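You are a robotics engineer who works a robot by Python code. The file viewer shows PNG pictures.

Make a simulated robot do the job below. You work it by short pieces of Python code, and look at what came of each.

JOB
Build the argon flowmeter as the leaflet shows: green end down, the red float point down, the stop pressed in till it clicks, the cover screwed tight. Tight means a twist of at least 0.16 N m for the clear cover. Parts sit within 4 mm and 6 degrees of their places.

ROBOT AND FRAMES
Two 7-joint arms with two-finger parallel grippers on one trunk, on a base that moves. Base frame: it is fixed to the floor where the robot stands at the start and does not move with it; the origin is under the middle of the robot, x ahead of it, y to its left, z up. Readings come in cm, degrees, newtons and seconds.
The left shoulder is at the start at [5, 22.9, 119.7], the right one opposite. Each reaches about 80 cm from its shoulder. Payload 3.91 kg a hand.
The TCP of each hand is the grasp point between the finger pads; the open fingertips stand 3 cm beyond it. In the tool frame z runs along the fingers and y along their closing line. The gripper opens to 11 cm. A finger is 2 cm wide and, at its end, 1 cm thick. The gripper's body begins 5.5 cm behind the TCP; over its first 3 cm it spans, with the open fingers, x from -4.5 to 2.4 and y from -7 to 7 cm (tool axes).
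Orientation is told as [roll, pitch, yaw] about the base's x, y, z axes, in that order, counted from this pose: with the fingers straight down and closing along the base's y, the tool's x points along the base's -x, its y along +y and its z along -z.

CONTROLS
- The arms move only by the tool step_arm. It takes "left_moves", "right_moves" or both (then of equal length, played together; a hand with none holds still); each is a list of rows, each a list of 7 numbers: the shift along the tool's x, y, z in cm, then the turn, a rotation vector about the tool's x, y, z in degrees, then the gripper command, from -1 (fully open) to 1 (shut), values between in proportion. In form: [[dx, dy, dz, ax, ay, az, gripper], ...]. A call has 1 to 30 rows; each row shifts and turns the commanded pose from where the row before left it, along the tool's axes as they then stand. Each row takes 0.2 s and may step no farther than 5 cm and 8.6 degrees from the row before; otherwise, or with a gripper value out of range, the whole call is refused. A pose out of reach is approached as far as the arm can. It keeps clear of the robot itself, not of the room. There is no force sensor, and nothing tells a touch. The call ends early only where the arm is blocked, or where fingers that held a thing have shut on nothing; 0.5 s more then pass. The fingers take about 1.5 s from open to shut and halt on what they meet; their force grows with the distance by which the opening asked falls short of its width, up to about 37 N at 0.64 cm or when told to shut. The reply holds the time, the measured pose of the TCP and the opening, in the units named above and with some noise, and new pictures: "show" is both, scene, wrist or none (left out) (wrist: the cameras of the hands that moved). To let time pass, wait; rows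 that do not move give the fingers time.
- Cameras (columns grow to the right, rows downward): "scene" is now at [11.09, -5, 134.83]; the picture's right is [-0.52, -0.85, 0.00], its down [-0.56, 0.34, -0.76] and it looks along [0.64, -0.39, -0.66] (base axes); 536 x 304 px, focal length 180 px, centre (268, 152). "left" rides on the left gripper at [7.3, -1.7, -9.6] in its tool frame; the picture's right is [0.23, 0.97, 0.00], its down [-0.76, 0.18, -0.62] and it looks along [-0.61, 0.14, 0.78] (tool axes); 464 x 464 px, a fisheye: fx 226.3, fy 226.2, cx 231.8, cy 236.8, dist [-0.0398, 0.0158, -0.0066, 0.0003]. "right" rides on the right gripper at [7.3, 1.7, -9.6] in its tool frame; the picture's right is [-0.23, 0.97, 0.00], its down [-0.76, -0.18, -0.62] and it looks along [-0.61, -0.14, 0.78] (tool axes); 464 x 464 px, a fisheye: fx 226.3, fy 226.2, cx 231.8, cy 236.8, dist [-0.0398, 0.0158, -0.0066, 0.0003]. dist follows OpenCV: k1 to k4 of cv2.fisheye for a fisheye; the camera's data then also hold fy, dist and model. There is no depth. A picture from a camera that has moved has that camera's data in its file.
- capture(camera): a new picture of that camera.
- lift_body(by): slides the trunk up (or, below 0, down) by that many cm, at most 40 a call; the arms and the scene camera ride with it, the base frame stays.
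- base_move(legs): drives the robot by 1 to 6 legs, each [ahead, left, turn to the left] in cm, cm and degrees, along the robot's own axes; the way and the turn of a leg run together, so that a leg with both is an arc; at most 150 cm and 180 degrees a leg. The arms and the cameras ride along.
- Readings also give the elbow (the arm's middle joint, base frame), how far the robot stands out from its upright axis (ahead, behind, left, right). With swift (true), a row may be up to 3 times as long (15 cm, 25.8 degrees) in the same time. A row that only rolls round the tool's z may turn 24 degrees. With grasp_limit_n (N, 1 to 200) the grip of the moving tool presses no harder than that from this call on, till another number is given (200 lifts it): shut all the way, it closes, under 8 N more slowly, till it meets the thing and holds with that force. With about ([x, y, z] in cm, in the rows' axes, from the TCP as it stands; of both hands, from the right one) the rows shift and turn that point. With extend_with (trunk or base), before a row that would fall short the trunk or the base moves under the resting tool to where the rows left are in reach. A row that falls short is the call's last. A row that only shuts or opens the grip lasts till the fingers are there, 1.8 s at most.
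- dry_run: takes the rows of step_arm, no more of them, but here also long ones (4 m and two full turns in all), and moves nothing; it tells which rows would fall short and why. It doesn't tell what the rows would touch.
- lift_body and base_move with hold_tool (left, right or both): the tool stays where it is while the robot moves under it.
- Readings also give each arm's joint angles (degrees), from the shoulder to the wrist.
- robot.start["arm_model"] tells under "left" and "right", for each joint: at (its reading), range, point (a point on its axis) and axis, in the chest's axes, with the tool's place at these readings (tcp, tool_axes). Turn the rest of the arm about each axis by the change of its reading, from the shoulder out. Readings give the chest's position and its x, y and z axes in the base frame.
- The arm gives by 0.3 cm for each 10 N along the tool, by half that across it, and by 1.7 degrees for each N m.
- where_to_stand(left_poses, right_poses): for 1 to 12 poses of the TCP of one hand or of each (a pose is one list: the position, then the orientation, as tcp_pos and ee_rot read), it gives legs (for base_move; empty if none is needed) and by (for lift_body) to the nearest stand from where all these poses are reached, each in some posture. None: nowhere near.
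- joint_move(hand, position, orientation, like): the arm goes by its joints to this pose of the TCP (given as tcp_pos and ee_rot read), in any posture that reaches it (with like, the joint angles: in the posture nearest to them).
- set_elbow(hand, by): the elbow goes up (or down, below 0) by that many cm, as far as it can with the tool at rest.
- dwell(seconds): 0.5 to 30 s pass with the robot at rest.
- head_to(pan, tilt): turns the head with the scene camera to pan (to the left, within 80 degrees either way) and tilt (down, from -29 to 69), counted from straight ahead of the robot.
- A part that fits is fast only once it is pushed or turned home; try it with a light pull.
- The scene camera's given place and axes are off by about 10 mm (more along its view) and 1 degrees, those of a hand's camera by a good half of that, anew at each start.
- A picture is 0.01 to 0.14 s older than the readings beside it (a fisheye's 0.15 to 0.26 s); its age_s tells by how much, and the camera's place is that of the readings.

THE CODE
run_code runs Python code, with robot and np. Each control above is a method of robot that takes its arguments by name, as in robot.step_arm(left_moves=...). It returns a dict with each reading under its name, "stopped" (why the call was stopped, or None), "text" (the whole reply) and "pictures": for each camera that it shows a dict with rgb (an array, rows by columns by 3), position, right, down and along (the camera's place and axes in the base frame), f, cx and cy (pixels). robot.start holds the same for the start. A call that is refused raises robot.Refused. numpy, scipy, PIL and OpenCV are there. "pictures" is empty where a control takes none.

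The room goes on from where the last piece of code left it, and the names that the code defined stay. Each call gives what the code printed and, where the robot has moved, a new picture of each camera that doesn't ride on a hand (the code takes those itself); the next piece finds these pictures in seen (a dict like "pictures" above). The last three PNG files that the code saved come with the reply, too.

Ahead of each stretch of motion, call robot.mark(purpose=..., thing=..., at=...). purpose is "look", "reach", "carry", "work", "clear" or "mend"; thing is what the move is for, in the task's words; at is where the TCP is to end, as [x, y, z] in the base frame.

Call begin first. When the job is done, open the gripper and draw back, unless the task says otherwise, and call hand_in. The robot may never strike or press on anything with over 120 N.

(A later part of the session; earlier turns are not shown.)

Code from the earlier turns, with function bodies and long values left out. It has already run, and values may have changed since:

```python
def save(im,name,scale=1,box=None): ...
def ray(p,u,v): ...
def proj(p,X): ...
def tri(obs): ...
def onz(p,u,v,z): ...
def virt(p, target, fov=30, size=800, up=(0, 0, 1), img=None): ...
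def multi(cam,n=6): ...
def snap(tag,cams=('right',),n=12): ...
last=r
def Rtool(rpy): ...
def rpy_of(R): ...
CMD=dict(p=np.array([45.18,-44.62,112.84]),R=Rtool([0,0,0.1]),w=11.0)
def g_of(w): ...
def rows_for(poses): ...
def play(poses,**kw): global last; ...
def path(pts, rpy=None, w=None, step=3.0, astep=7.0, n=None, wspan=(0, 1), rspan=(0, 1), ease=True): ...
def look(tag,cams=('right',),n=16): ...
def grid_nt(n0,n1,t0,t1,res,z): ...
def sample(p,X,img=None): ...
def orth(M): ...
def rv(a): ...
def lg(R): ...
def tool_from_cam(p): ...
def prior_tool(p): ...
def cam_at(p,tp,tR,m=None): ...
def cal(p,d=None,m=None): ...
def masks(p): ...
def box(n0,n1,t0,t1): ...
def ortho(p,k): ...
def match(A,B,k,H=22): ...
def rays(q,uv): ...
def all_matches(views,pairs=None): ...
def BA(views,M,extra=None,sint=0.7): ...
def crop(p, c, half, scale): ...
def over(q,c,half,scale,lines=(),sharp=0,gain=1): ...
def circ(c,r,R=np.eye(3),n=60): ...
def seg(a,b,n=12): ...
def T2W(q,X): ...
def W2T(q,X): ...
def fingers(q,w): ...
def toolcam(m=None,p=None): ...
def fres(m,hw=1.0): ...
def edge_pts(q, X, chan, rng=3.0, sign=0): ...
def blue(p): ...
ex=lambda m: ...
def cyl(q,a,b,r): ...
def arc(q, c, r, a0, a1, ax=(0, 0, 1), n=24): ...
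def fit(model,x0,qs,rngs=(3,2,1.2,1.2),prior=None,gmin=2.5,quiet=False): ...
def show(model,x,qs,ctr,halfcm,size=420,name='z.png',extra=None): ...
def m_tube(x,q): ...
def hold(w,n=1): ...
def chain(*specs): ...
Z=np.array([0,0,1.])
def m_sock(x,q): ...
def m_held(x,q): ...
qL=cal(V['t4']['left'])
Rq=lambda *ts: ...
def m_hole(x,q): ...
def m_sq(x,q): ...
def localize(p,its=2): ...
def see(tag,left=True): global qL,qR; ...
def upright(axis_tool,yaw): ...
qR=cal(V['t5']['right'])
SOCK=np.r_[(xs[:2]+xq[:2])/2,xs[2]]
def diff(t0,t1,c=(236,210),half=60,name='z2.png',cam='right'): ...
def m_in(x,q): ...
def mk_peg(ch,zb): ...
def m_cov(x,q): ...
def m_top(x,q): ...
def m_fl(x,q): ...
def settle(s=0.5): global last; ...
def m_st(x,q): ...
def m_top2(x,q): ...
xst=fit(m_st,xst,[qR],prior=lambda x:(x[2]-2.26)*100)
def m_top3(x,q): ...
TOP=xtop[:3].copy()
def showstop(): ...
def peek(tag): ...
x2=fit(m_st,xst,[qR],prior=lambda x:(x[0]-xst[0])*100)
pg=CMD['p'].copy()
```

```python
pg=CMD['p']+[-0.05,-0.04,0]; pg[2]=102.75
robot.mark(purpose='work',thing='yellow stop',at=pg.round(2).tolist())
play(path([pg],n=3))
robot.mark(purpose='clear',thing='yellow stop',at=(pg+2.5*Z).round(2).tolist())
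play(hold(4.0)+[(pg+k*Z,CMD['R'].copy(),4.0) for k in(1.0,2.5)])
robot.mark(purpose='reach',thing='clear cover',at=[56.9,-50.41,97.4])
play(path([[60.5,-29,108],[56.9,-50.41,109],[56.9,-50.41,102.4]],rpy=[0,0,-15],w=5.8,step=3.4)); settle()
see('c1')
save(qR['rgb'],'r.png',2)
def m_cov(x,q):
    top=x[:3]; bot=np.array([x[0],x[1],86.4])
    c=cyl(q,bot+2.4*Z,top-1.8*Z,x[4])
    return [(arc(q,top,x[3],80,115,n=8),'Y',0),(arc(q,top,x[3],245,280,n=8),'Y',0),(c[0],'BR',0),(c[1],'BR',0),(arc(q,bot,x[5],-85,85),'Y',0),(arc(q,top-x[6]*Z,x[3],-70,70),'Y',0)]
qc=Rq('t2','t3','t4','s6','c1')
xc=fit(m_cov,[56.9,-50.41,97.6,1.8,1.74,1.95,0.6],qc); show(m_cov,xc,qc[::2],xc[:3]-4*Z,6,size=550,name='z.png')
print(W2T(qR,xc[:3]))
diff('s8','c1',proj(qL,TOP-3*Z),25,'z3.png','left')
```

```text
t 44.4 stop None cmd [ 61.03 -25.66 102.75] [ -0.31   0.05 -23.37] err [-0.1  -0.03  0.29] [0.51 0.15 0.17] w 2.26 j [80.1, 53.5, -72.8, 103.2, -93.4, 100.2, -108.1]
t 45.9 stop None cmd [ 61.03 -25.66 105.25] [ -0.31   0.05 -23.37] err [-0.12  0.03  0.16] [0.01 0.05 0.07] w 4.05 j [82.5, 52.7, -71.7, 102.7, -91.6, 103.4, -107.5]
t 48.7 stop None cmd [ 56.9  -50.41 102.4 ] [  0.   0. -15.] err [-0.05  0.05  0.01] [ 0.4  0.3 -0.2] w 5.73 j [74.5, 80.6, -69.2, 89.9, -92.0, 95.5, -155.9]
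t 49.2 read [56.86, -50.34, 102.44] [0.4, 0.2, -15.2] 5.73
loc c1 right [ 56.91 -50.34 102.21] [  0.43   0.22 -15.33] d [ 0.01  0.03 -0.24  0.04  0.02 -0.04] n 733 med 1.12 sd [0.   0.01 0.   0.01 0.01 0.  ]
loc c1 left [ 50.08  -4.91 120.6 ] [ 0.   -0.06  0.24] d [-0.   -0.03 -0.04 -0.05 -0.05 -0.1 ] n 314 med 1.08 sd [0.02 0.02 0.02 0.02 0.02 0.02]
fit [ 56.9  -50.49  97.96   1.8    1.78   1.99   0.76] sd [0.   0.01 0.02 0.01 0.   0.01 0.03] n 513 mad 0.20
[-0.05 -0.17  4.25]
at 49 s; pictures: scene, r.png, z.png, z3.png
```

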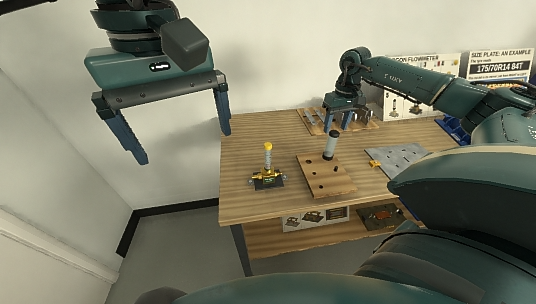

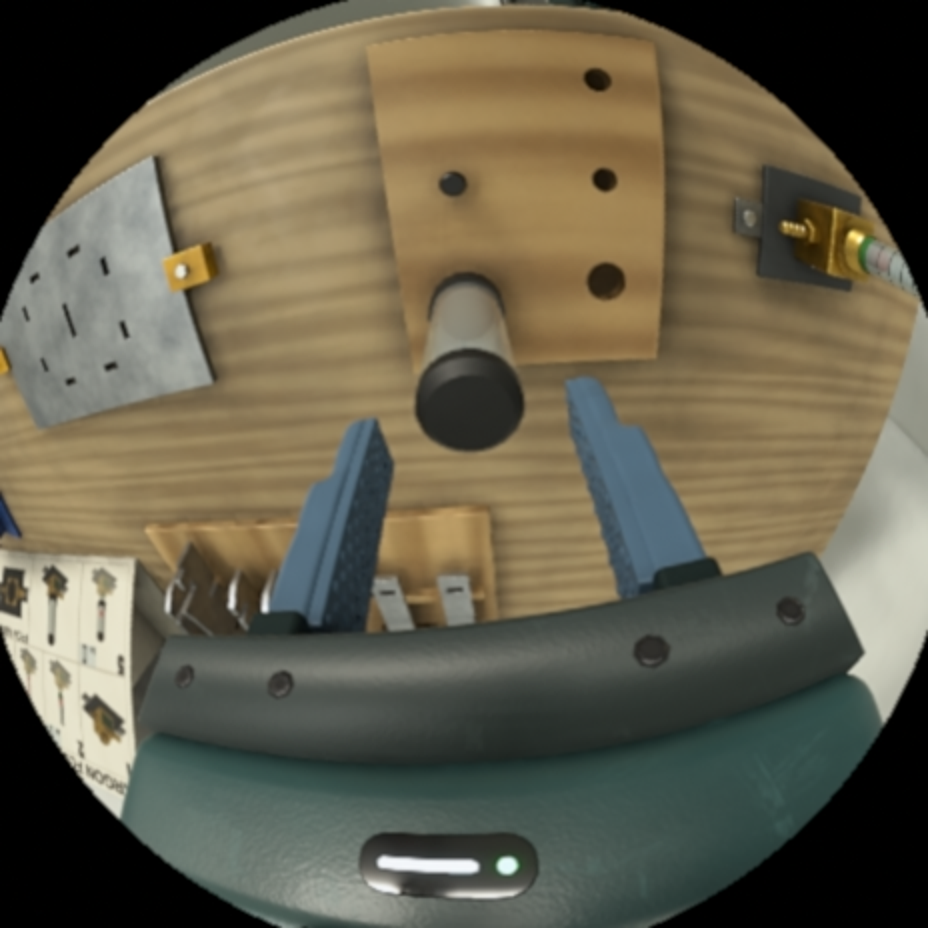

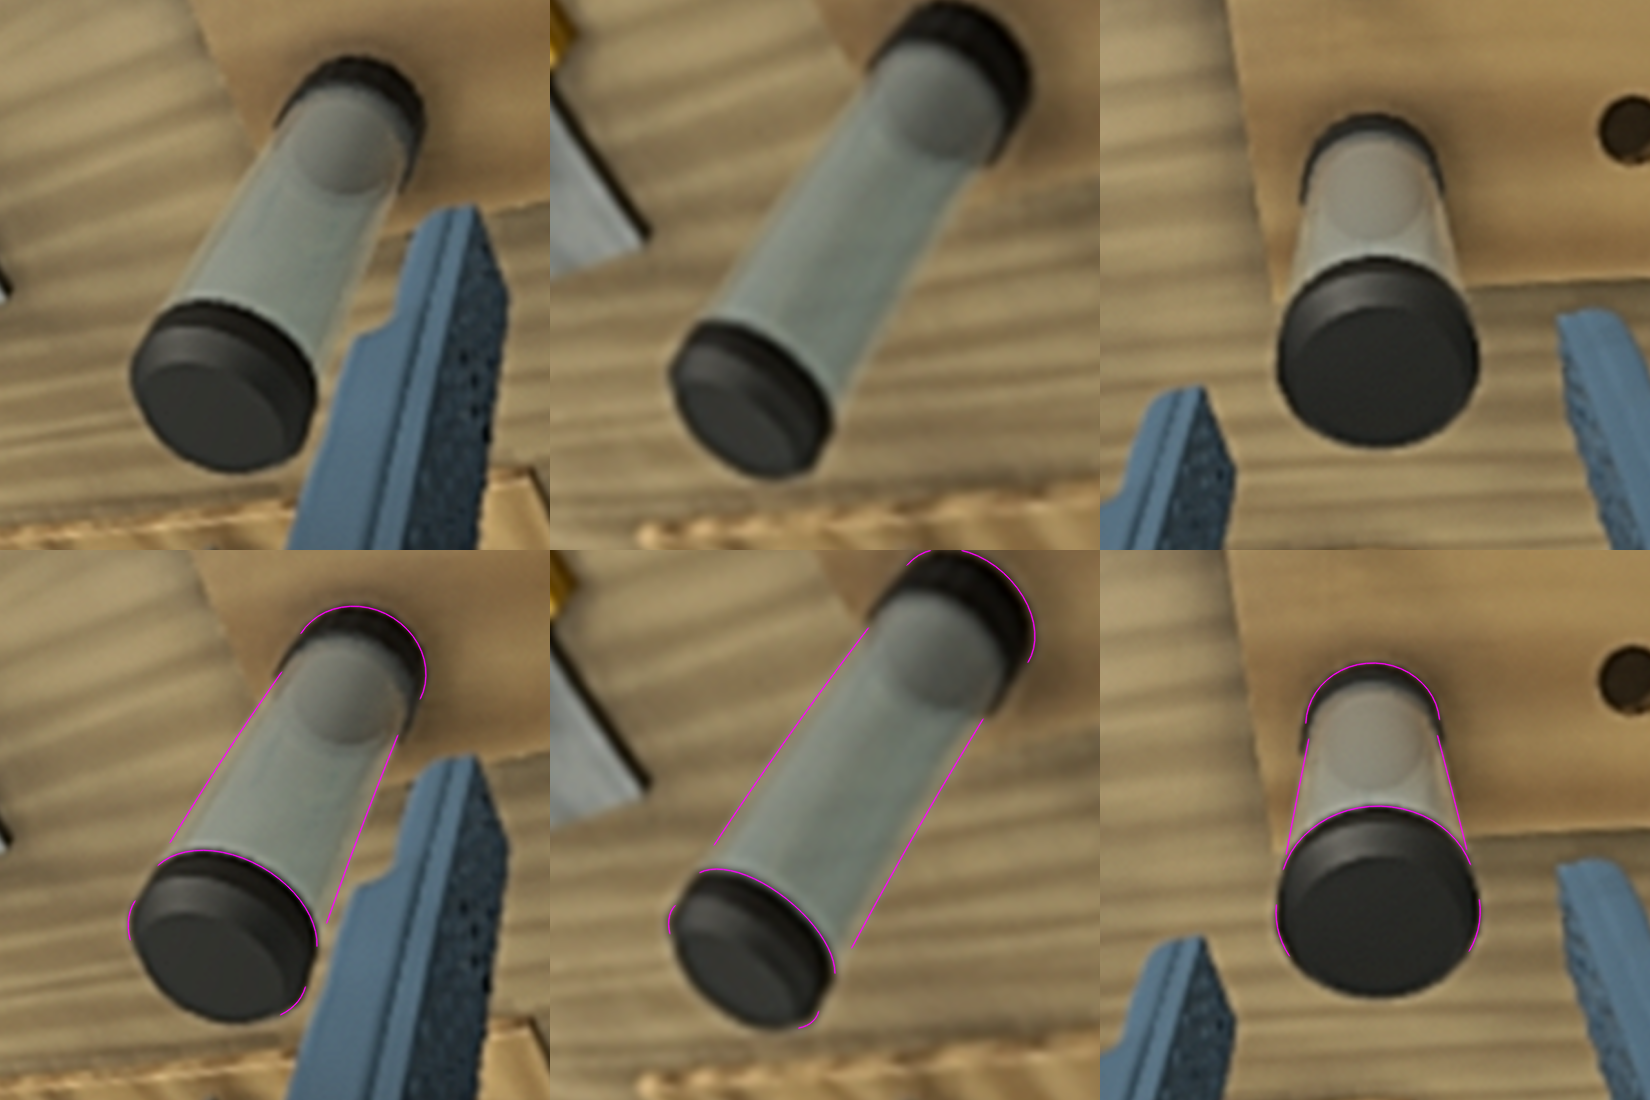

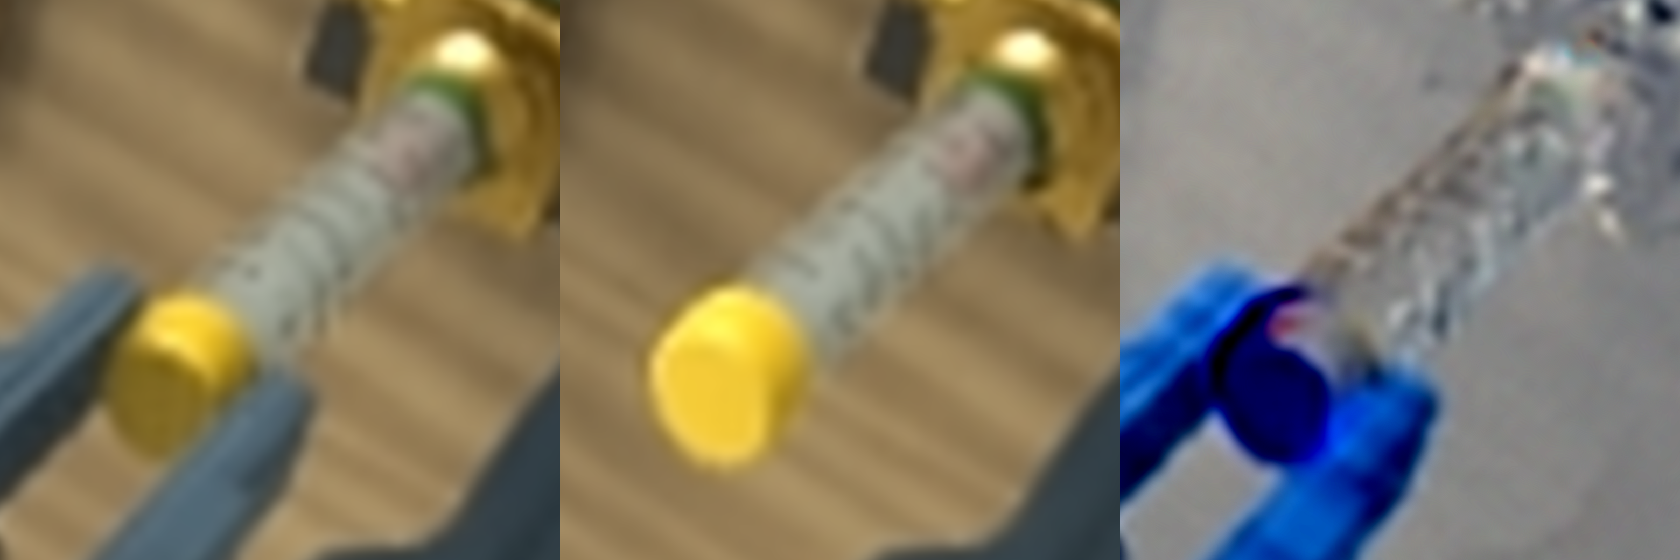

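```python
ps=path([[56.9,-50.46,97.2]],rpy=[0.15,0.08,-15.3],w=4.8,step=1.7)
ps+=[(ps[-1][0],ps[-1][1],0.0)]
play(ps,grasp_limit_n=20); settle()
see('c2')
print(W2T(qR,xc[:3]),W2T(qR,[xc[0],xc[1],86.4]))
show(m_cov,xc,[qR,qL],xc[:3]-4*Z,7,size=600,name='z.png',extra=lambda q:fingers(qR,qR['w']))
```

```text
t 51.4 stop None cmd [ 56.9  -50.46  97.2 ] [  0.15   0.08 -15.3 ] err [-0.21 -0.09  0.42] [-0.35 -0.08 -0.1 ] w 3.48 j [69.1, 81.0, -71.8, 90.4, -93.5, 87.6, -155.6]
t 51.9 read [56.69, -50.55, 97.62] [-0.2, 0.0, -15.4] 3.48
loc c2 right [ 56.67 -50.47  97.41] [ -0.23  -0.11 -15.34] d [-0.    0.06 -0.17 -0.06 -0.1   0.03] n 608 med 1.16 sd [0.   0.01 0.   0.01 0.01 0.01]
loc c2 left [ 50.08  -4.91 120.62] [-0.   -0.04  0.24] d [ 0.   -0.04 -0.02 -0.06 -0.03 -0.1 ] n 312 med 1.06 sd [0.02 0.02 0.02 0.02 0.02 0.02]
[-0.23  0.04 -0.55] [-0.21  0.09 11.01]
at 52 s; pictures: scene, z.png
```

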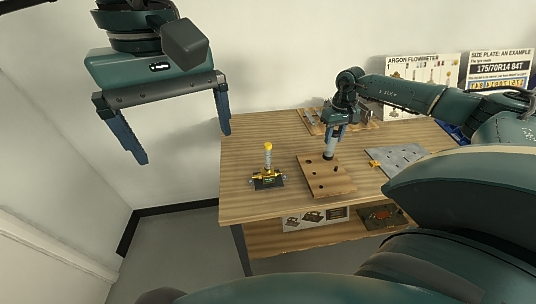

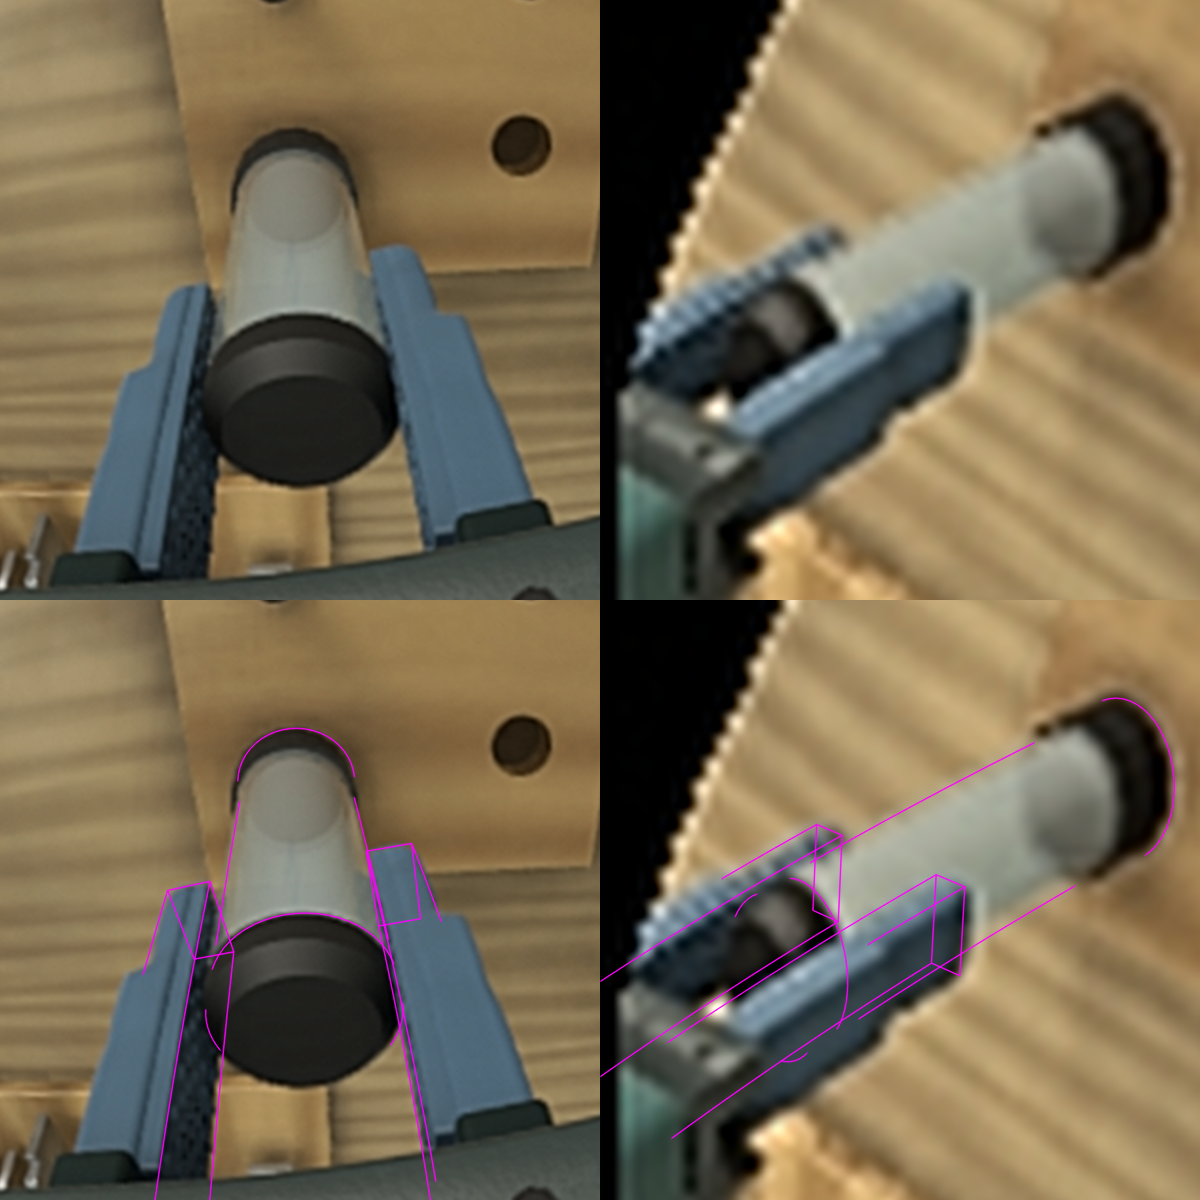

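```python
ct=np.array([-0.23,0.0,-0.55]); cb=np.array([-0.21,0.02,11.01])
robot.mark(purpose='carry',thing='clear cover',at=[60.85,-25.8,101.0])
Rg=upright(cb-ct,25); pg=np.array([61.04,-25.67,102.2])-Rg@cb; p0=CMD['p'].copy()
ps=path([p0+17*Z,[58.5,-40,117.5],pg+[0,-2,3],pg],rpy=rpy_of(Rg),step=3.4,rspan=(.2,.95))
print(np.array([np.r_[p[0]+p[1]@cb,rpy_of(p[1])[2]] for p in ps]))
dr=robot.dry_run(right_moves=rows_for(ps)); print(dr['text'])
if 'every row' in dr['text']:
    play(ps); settle()
    see('c3')
    def m_ch(x,q):
        top=T2W(qR,x[:3]); bot=T2W(qR,x[3:6]); ax=(top-bot)/np.linalg.norm(top-bot)
        c=cyl(q,bot+2.4*ax,bot+6.5*ax,1.76); g=cyl(q,bot+.2*ax,bot+1.3*ax,1.99)
        out=[(c[0],'BR',0),(c[1],'BR',0),(g[0][::4],'Y',0),(g[1][::4],'Y',0),(arc(q,bot,1.99,-85,85,ax),'Y',0)]
        if q['cam']=='right': out.append((arc(q,top-0.76*ax,1.8,-60,60,ax),'Y',0))
        return out
    xch=fit(m_ch,np.r_[ct,cb],[qR,qL],prior=lambda x:np.r_[x[2]-ct[2],x[5]-cb[2]]*100)
    print(T2W(qR,xch[3:6])-SOCK,T2W(qR,xch[:3])-SOCK)
    show(m_ch,xch,[qR,qL],TOP+2*Z,7,size=650,name='z.png',extra=lambda q:[circ(TOP+.9*Z,1.15)])
    print(last['text'])
```

```text
[[ 56.89 -50.53  87.83 -15.34]
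 [ 56.92 -50.4   89.66 -15.34]
 [ 56.97 -50.08  91.84 -15.34]
 [ 57.08 -49.45  94.28 -14.48]
 [ 57.28 -48.36  96.85 -10.41]
 [ 57.58 -46.68  99.33  -6.05]
 [ 57.98 -44.41 101.45  -1.51]
 [ 58.47 -41.69 103.03   3.1 ]
 [ 58.98 -38.75 104.01   7.64]
 [ 59.5  -35.82 104.49  12.  ]
 [ 59.97 -33.05 104.57  16.07]
 [ 60.39 -30.55 104.33  19.74]
 [ 60.72 -28.42 103.84  22.94]
 [ 60.95 -26.75 103.13  25.  ]
 [ 61.04 -25.67 102.2   25.  ]]
every row is in reach
t 55.3 stop None cmd [ 60.83 -25.77 113.21] [-0.1 -0.1 25. ] err [-0.22 -0.13  0.16] [ 0.2 -0.  -0. ] w 3.48 j [98.4, 52.4, -78.0, 99.4, -81.6, 107.2, -156.2]
t 55.8 read [60.61, -25.92, 113.4] [0.1, -0.1, 25.0] 3.48
loc c3 right [ 60.72 -25.99 113.19] [ 0.19 -0.26 25.11] d [ 0.02 -0.   -0.17  0.12 -0.04  0.08] n 347 med 1.05 sd [0.01 0.01 0.01 0.02 0.02 0.01]
loc c3 left [ 50.09  -4.9  120.59] [-0.01 -0.06  0.23] d [ 0.01 -0.02 -0.04 -0.07 -0.05 -0.11] n 250 med 0.81 sd [0.02 0.02 0.03 0.02 0.02 0.02]
fit [-0.22 -0.02 -0.55 -0.2   0.01 11.01] sd [0.01 0.01 0.01 0.01 0.01 0.  ] n 157 mad 0.21
[-0.09 -0.12 11.39] [-0.09 -0.19 22.95]
clock: 55.8
left_tcp_pos: [50.04, -4.84, 120.68]
left_ee_rot: [-0.1, 0.0, 0.1]
left_width: 11.0
left_joint angles: [111.3, 5.5, -75.8, 91.3, -67.7, 104.7, -88.6]
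left_elbow: [48.82, 23.93, 131.37]
right_tcp_pos: [60.61, -25.92, 113.4]
right_ee_rot: [0.1, -0.1, 25.0]
right_width: 3.48
right_joint angles: [98.4, 52.4, -78.0, 99.4, -81.5, 107.2, -156.2]
right_elbow: [40.44, -46.24, 123.01]
trunk travel left (down, up): [-41.7, 8.6]
robot x, y, heading: [15.14, 0.15, 0.2]
stands out: [50.3, 29.5, 29.5, 53.0]
chest position: [15.02, 0.03, 119.52]
chest axes: [[1.0, 0.0021, 0.0], [-0.0021, 1.0, 0.0], [0.0, 0.0, 1.0]]
head pan, tilt: [-31.5, 41.0]
at 56 s; pictures: scene, z.png
```

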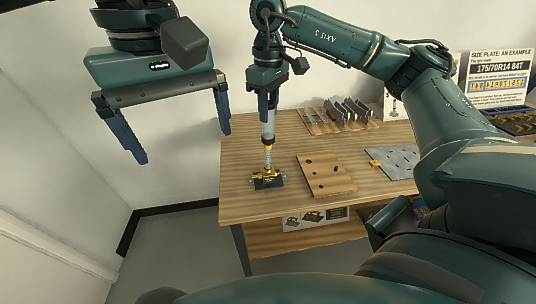

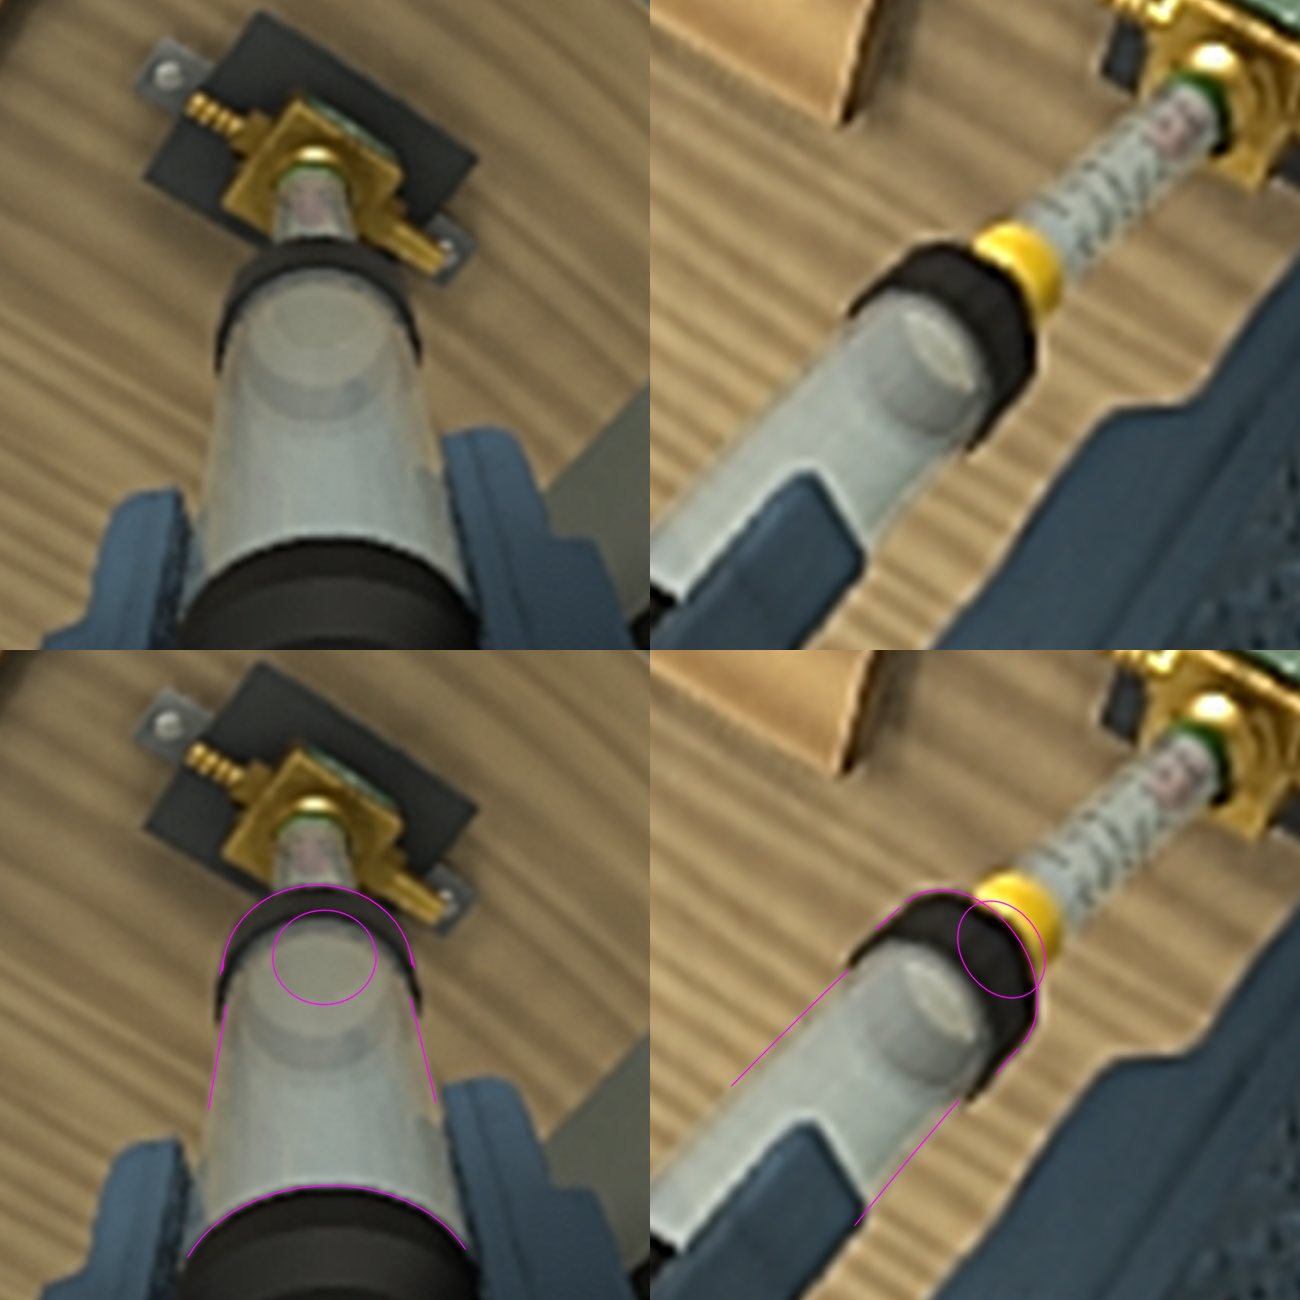

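```python
ct=xch[:3].copy(); cb=xch[3:6].copy()
Rg=upright(cb-ct,25.1); pg=SOCK+0.55*Z-Rg@cb
p1=pg.copy(); p1[2]=111.2
ps=chain(([p1],dict(n=4,ease=False,rpy=rpy_of(Rg))),([pg],dict(n=9)))
play(ps); settle()
see('c4')
def covfit():
    global xch
    xch=fit(m_ch,np.r_[ct,cb],[qR,qL],prior=lambda x:np.r_[x[2]-ct[2],x[5]-cb[2]]*100)
    print('mouth',T2W(qR,xch[3:6])-SOCK,'top',T2W(qR,xch[:3])-SOCK)
    show(m_ch,xch,[qR,qL],SOCK+4*Z,8,size=650,name='z.png',extra=lambda q:[(circ(SOCK,1.4),(0,255,255))])
covfit()
```

```text
t 58.9 stop None cmd [ 60.81 -25.8  102.35] [-0.13 -0.11 25.1 ] err [0.05 0.19 0.1 ] [-0.07  0.31  0.1 ] w 3.48 j [87.9, 54.5, -84.2, 103.6, -90.3, 94.5, -156.1]
t 59.4 read [60.87, -25.61, 102.49] [-0.2, 0.1, 25.2] 3.48
loc c4 right [ 60.92 -25.75 102.36] [-0.15  0.1  25.14] d [ 0.02 -0.08 -0.17  0.01  0.01 -0.01] n 284 med 1.11 sd [0.01 0.01 0.01 0.01 0.02 0.01]
loc c4 left [ 50.09  -4.9  120.58] [-0.01 -0.07  0.24] d [ 0.01 -0.02 -0.05 -0.07 -0.06 -0.1 ] n 240 med 0.85 sd [0.02 0.02 0.03 0.02 0.02 0.02]
fit [-0.22 -0.01 -0.55 -0.21 -0.   11.01] sd [0.01 0.01 0.01 0.02 0.01 0.01] n 146 mad 0.30
mouth [0.09 0.03 0.56] top [ 0.1   0.06 12.12]
at 59 s; pictures: scene, z.png
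```

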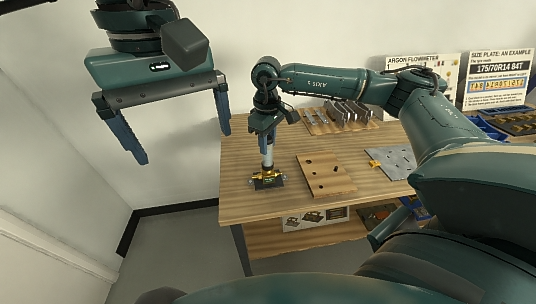

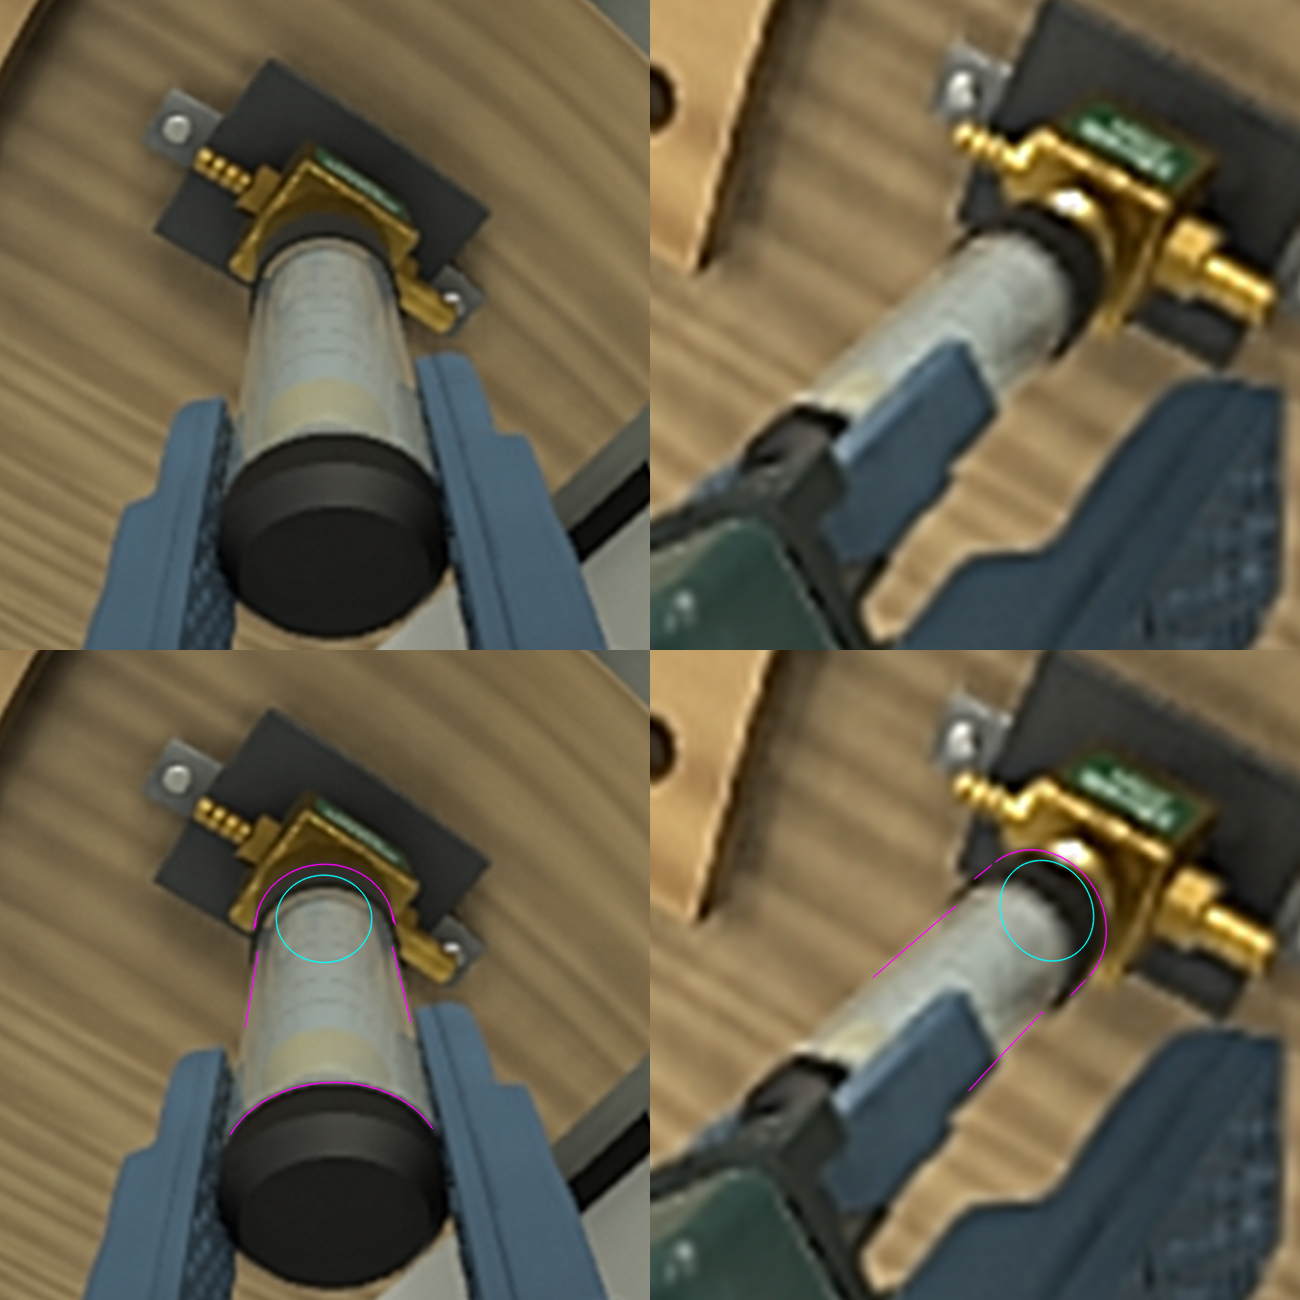

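```python
pg=CMD['p']+[-0.08,-0.03,-1.75]
play(path([pg],n=6)); settle()
peek('c5'); covfit(); diff('c4','c5')
```

```text
t 60.9 stop None cmd [ 60.84 -25.78 100.61] [-0.15  0.1  25.14] err [ 0.07 -0.05  0.59] [ 0.05 -0.    0.06] w 3.48 j [86.5, 54.7, -84.7, 103.7, -91.4, 93.0, -156.3]
t 61.4 read [60.92, -25.83, 101.2] [-0.1, 0.1, 25.2] 3.48
loc c5 right [ 60.85 -25.79 101.08] [-0.11  0.1  25.15] d [-0.04  0.03 -0.1   0.01  0.01 -0.04] n 285 med 0.98 sd [0.01 0.01 0.01 0.01 0.01 0.01]
loc c5 left [ 50.02  -4.84 120.6 ] [-0.04 -0.1   0.21] d [-0.08 -0.04 -0.08  0.03  0.01 -0.08] n 223 med 0.88 sd [0.02 0.02 0.03 0.02 0.02 0.02]
give [ 0.   -0.01  0.47] [0.04 0.01 0.  ]
fit [-0.21 -0.02 -0.55  0.    0.06 11.01] sd [0.01 0.01 0.01 0.02 0.01 0.01] n 149 mad 0.31
mouth [-0.21 -0.03 -0.72] top [ 0.02  0.01 10.84]
at 61 s; pictures: scene, z.png, z2.png
```

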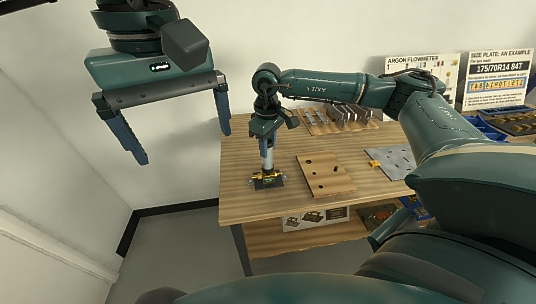

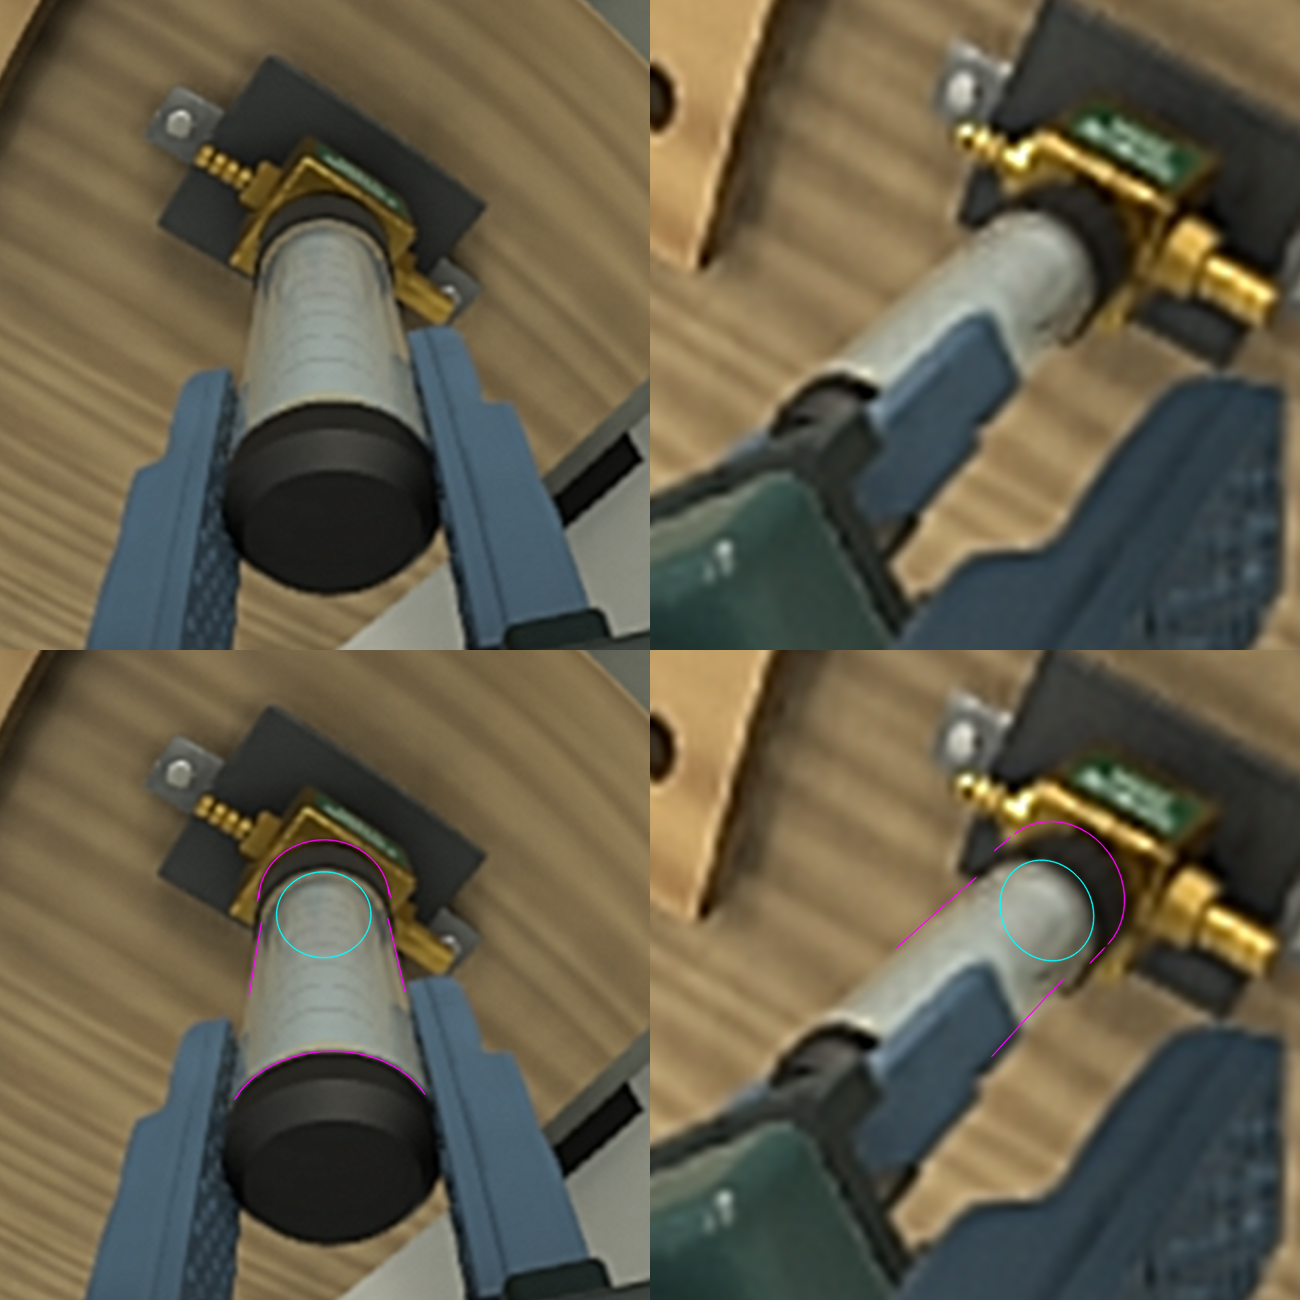

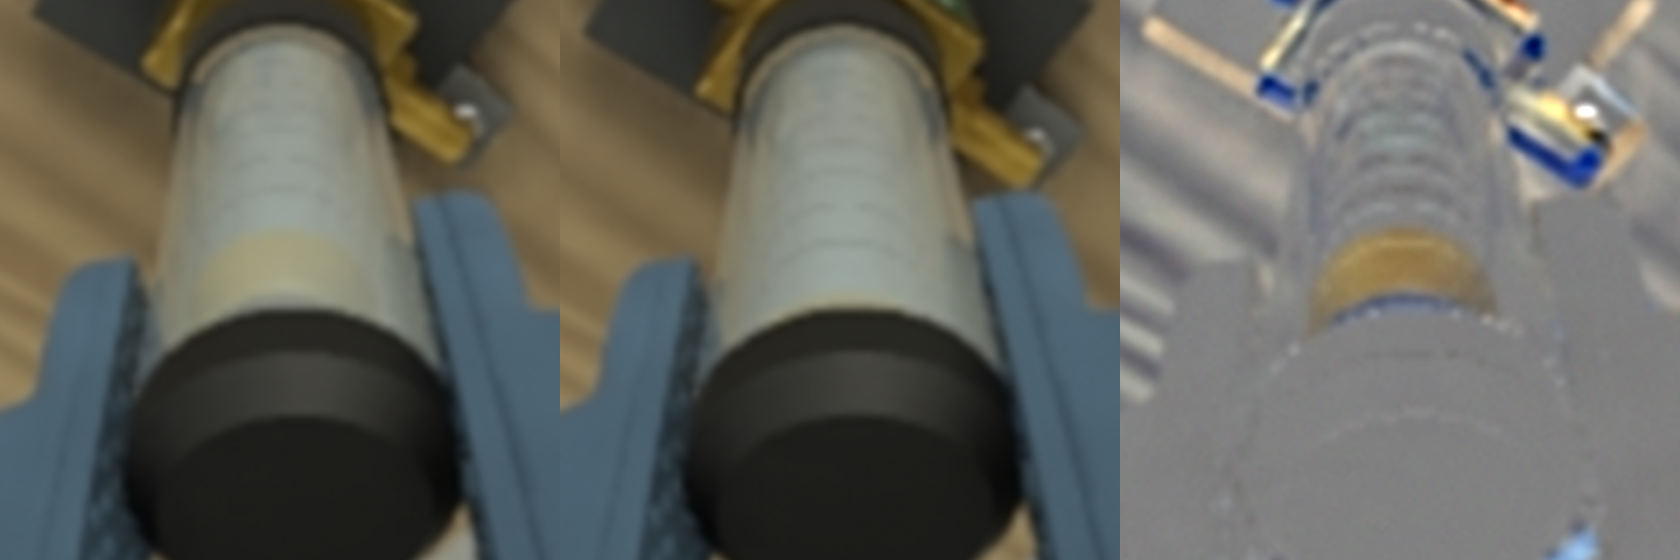

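```python
cax=np.array([-0.215,0,0])
AX=CMD['p']+CMD['R']@cax; YAW=25.14; print(AX)
def screw(dyaw,dz,per=8.3,w=None):
    global YAW
    n=int(np.ceil(abs(dyaw)/per)); R0_=CMD['R'].copy(); a0=CMD['p']+R0_@cax; out=[]
    for i in range(1,n+1):
        R=rv([0,0,dyaw*i/n])@R0_; out.append((a0+dz*i/n*Z-R@cax,R,CMD['w'] if w is None else w))
    YAW+=dyaw; return out
def rep():
    R=Rtool(last['right_ee_rot']); a=np.array(last['right_tcp_pos'])+R@cax
    print('yaw',YAW,'axis',a-[SOCK[0],SOCK[1],0],'mouth xy',(a+R@[0,0,11])[:2]-SOCK[:2],'cmd z %.2f'%CMD['p'][2],'rot give',lg(R@CMD['R'].T))
rep()
robot.mark(purpose='work',thing='clear cover',at=[60.95,-25.5,100.9])
play(screw(-90,0.1)); rep()
```

```text
[ 61.04 -25.69 100.61]
yaw 25.14 axis [  0.1   -0.01 101.2 ] mouth xy [ 0.09 -0.04] cmd z 100.61 rot give [0.04 0.02 0.06]
t 64.0 stop None cmd [ 60.95 -25.49 100.71] [ -0.15   0.1  -64.86] err [-0.08 -0.19  0.44] [ 0.15 -0.    0.26] w 3.48 j [85.1, 54.4, -83.1, 103.6, -92.0, 93.7, -66.2]
yaw -64.86 axis [ -0.06  -0.15 101.15] mouth xy [-0.06 -0.13] cmd z 100.71 rot give [ 0.06 -0.13  0.26]
at 64 s; pictures: scene
```

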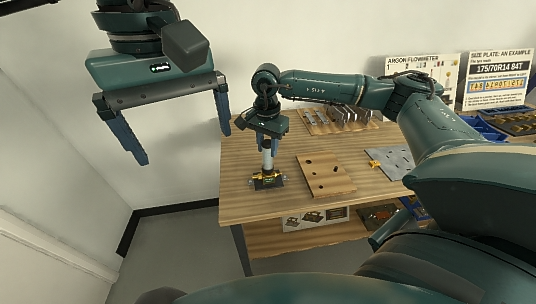

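```python
peek('c6')
print('mouth',T2W(qR,cb)-SOCK,'top',T2W(qR,ct)-SOCK)
diff('c5','c6',(236,215),85)
save(qR['rgb'],'r.png',2)
diff('c5','c6',proj(qL,SOCK+1*Z),20,'z3.png','left')
```

```text
loc c6 right [ 60.71 -25.02 101.16] [ -0.26  -0.16 -64.02] d [-0.15  0.63 -0.02 -0.28  0.09  0.69] n 285 med 6.24 sd [0.02 0.03 0.02 0.03 0.03 0.02]
loc c6 left [ 50.07  -4.89 120.63] [-0.01 -0.06  0.23] d [-0.02 -0.05 -0.09 -0.03 -0.    0.02] n 207 med 0.84 sd [0.02 0.02 0.03 0.02 0.02 0.02]
give [-0.24  0.47  0.45] [-0.28 -0.01  0.83]
mouth [-0.25  0.48 -0.65] top [-0.23  0.5  10.91]
at 64 s; pictures: z2.png, r.png, z3.png
```

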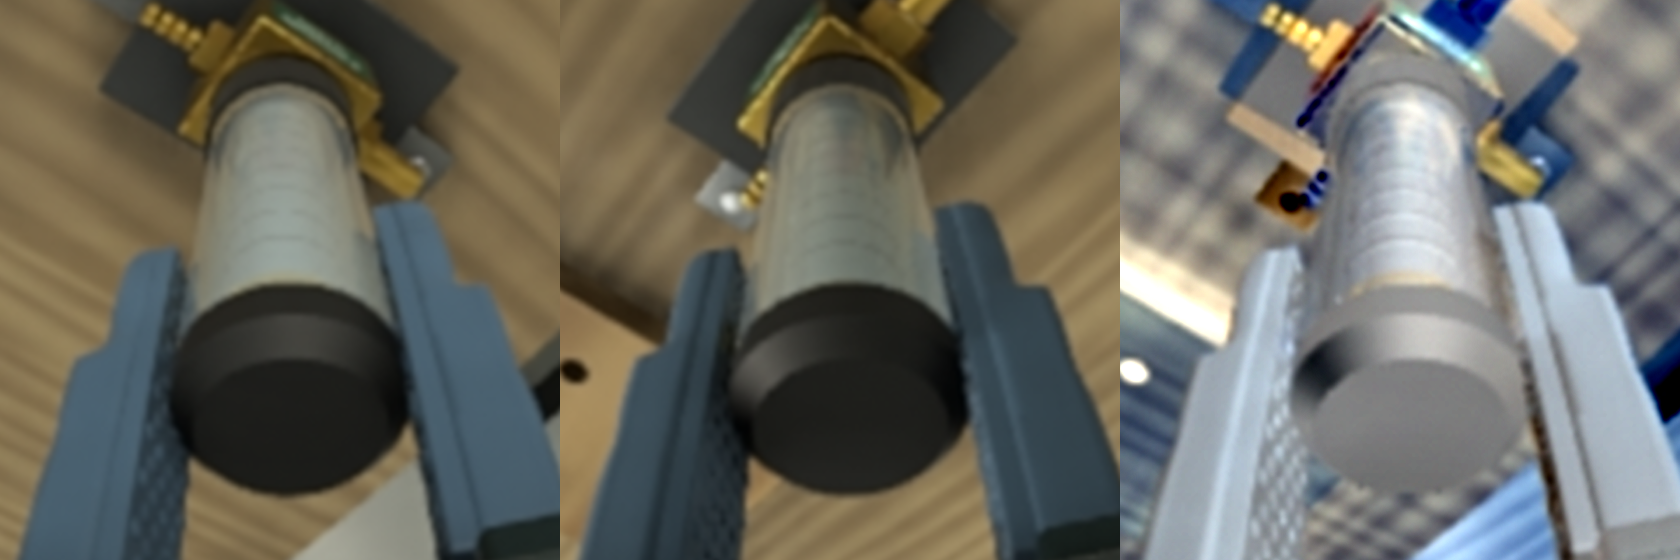

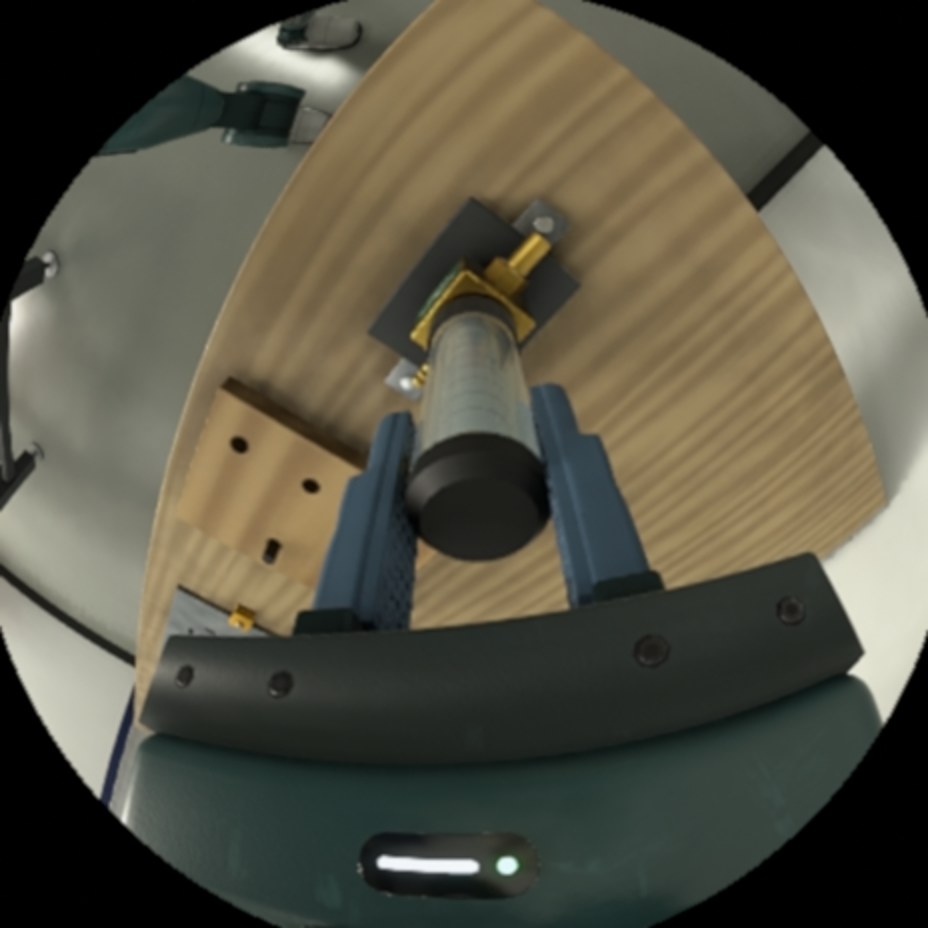

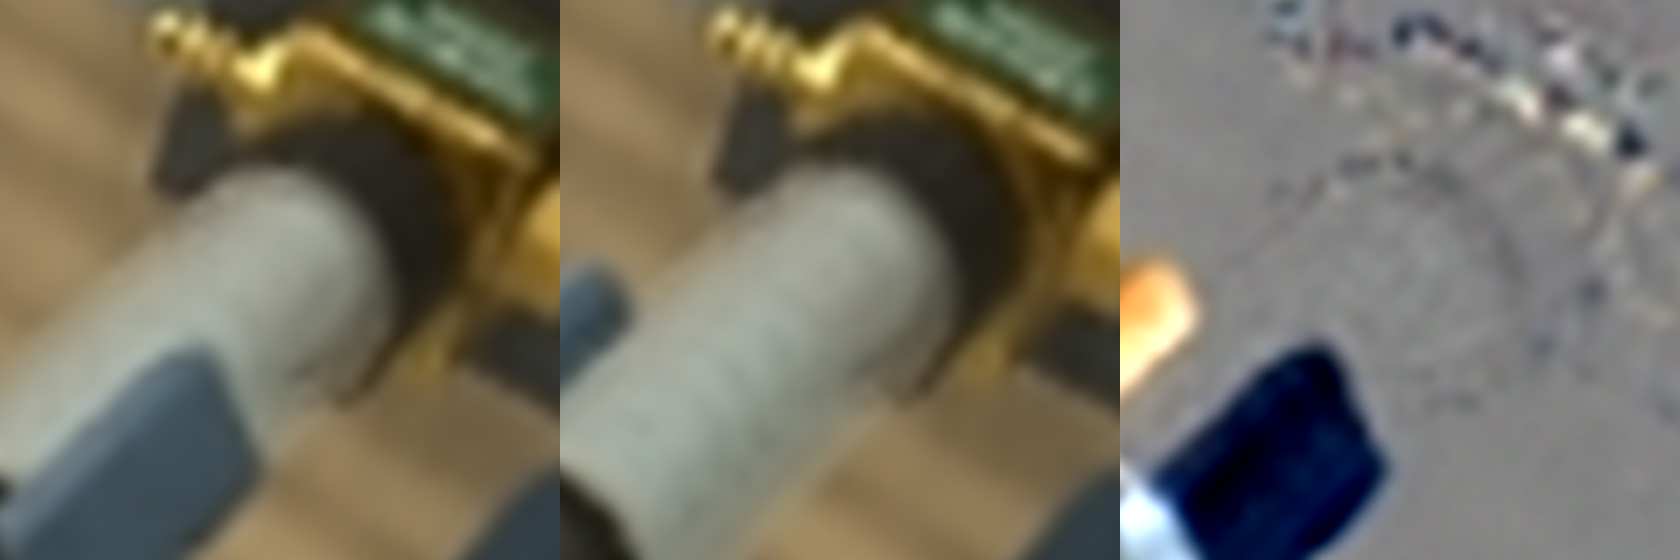

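```python
robot.mark(purpose='work',thing='clear cover',at=[61.15,-25.85,100.8])
play(screw(-170,-0.05)); settle(); rep()
peek('c7')
print('mouth',T2W(qR,cb)-SOCK,'top',T2W(qR,ct)-SOCK)
diff('c5','c7',(236,215),85)
save(qR['rgb'],'r.png',2)
diff('c5','c7',proj(qL,SOCK+1*Z),20,'z3.png','left')
```

```text
t 68.6 stop None cmd [ 61.16 -25.86 100.66] [ -0.15   0.1  125.14] err [-0.05  0.17  0.44] [ 0.05 -0.    0.16] w 3.48 j [84.6, 54.6, -82.3, 103.5, -92.3, 93.9, 103.4]
t 69.1 read [61.11, -25.69, 101.1] [-0.1, 0.1, 125.2] 3.48
yaw -234.86 axis [ -0.03   0.21 101.1 ] mouth xy [-0.01  0.21] cmd z 100.66 rot give [-0.03  0.04  0.06]
loc c7 right [ 61.1  -25.95 101.  ] [ -0.14  -0.03 125.24] d [ 0.12 -0.28 -0.1   0.11  0.01  0.08] n 216 med 0.93 sd [0.01 0.01 0.01 0.03 0.02 0.01]
loc c7 left [ 50.05  -4.84 120.63] [-0.04 -0.08  0.22] d [-0.03 -0.05 -0.1  -0.04 -0.01  0.02] n 204 med 0.90 sd [0.02 0.02 0.03 0.02 0.03 0.02]
give [-0.06 -0.09  0.34] [0.1  0.08 0.1 ]
mouth [-0.02 -0.05 -0.8 ] top [-0.03 -0.04 10.76]
at 69 s; pictures: scene, z2.png, r.png, z3.png
```

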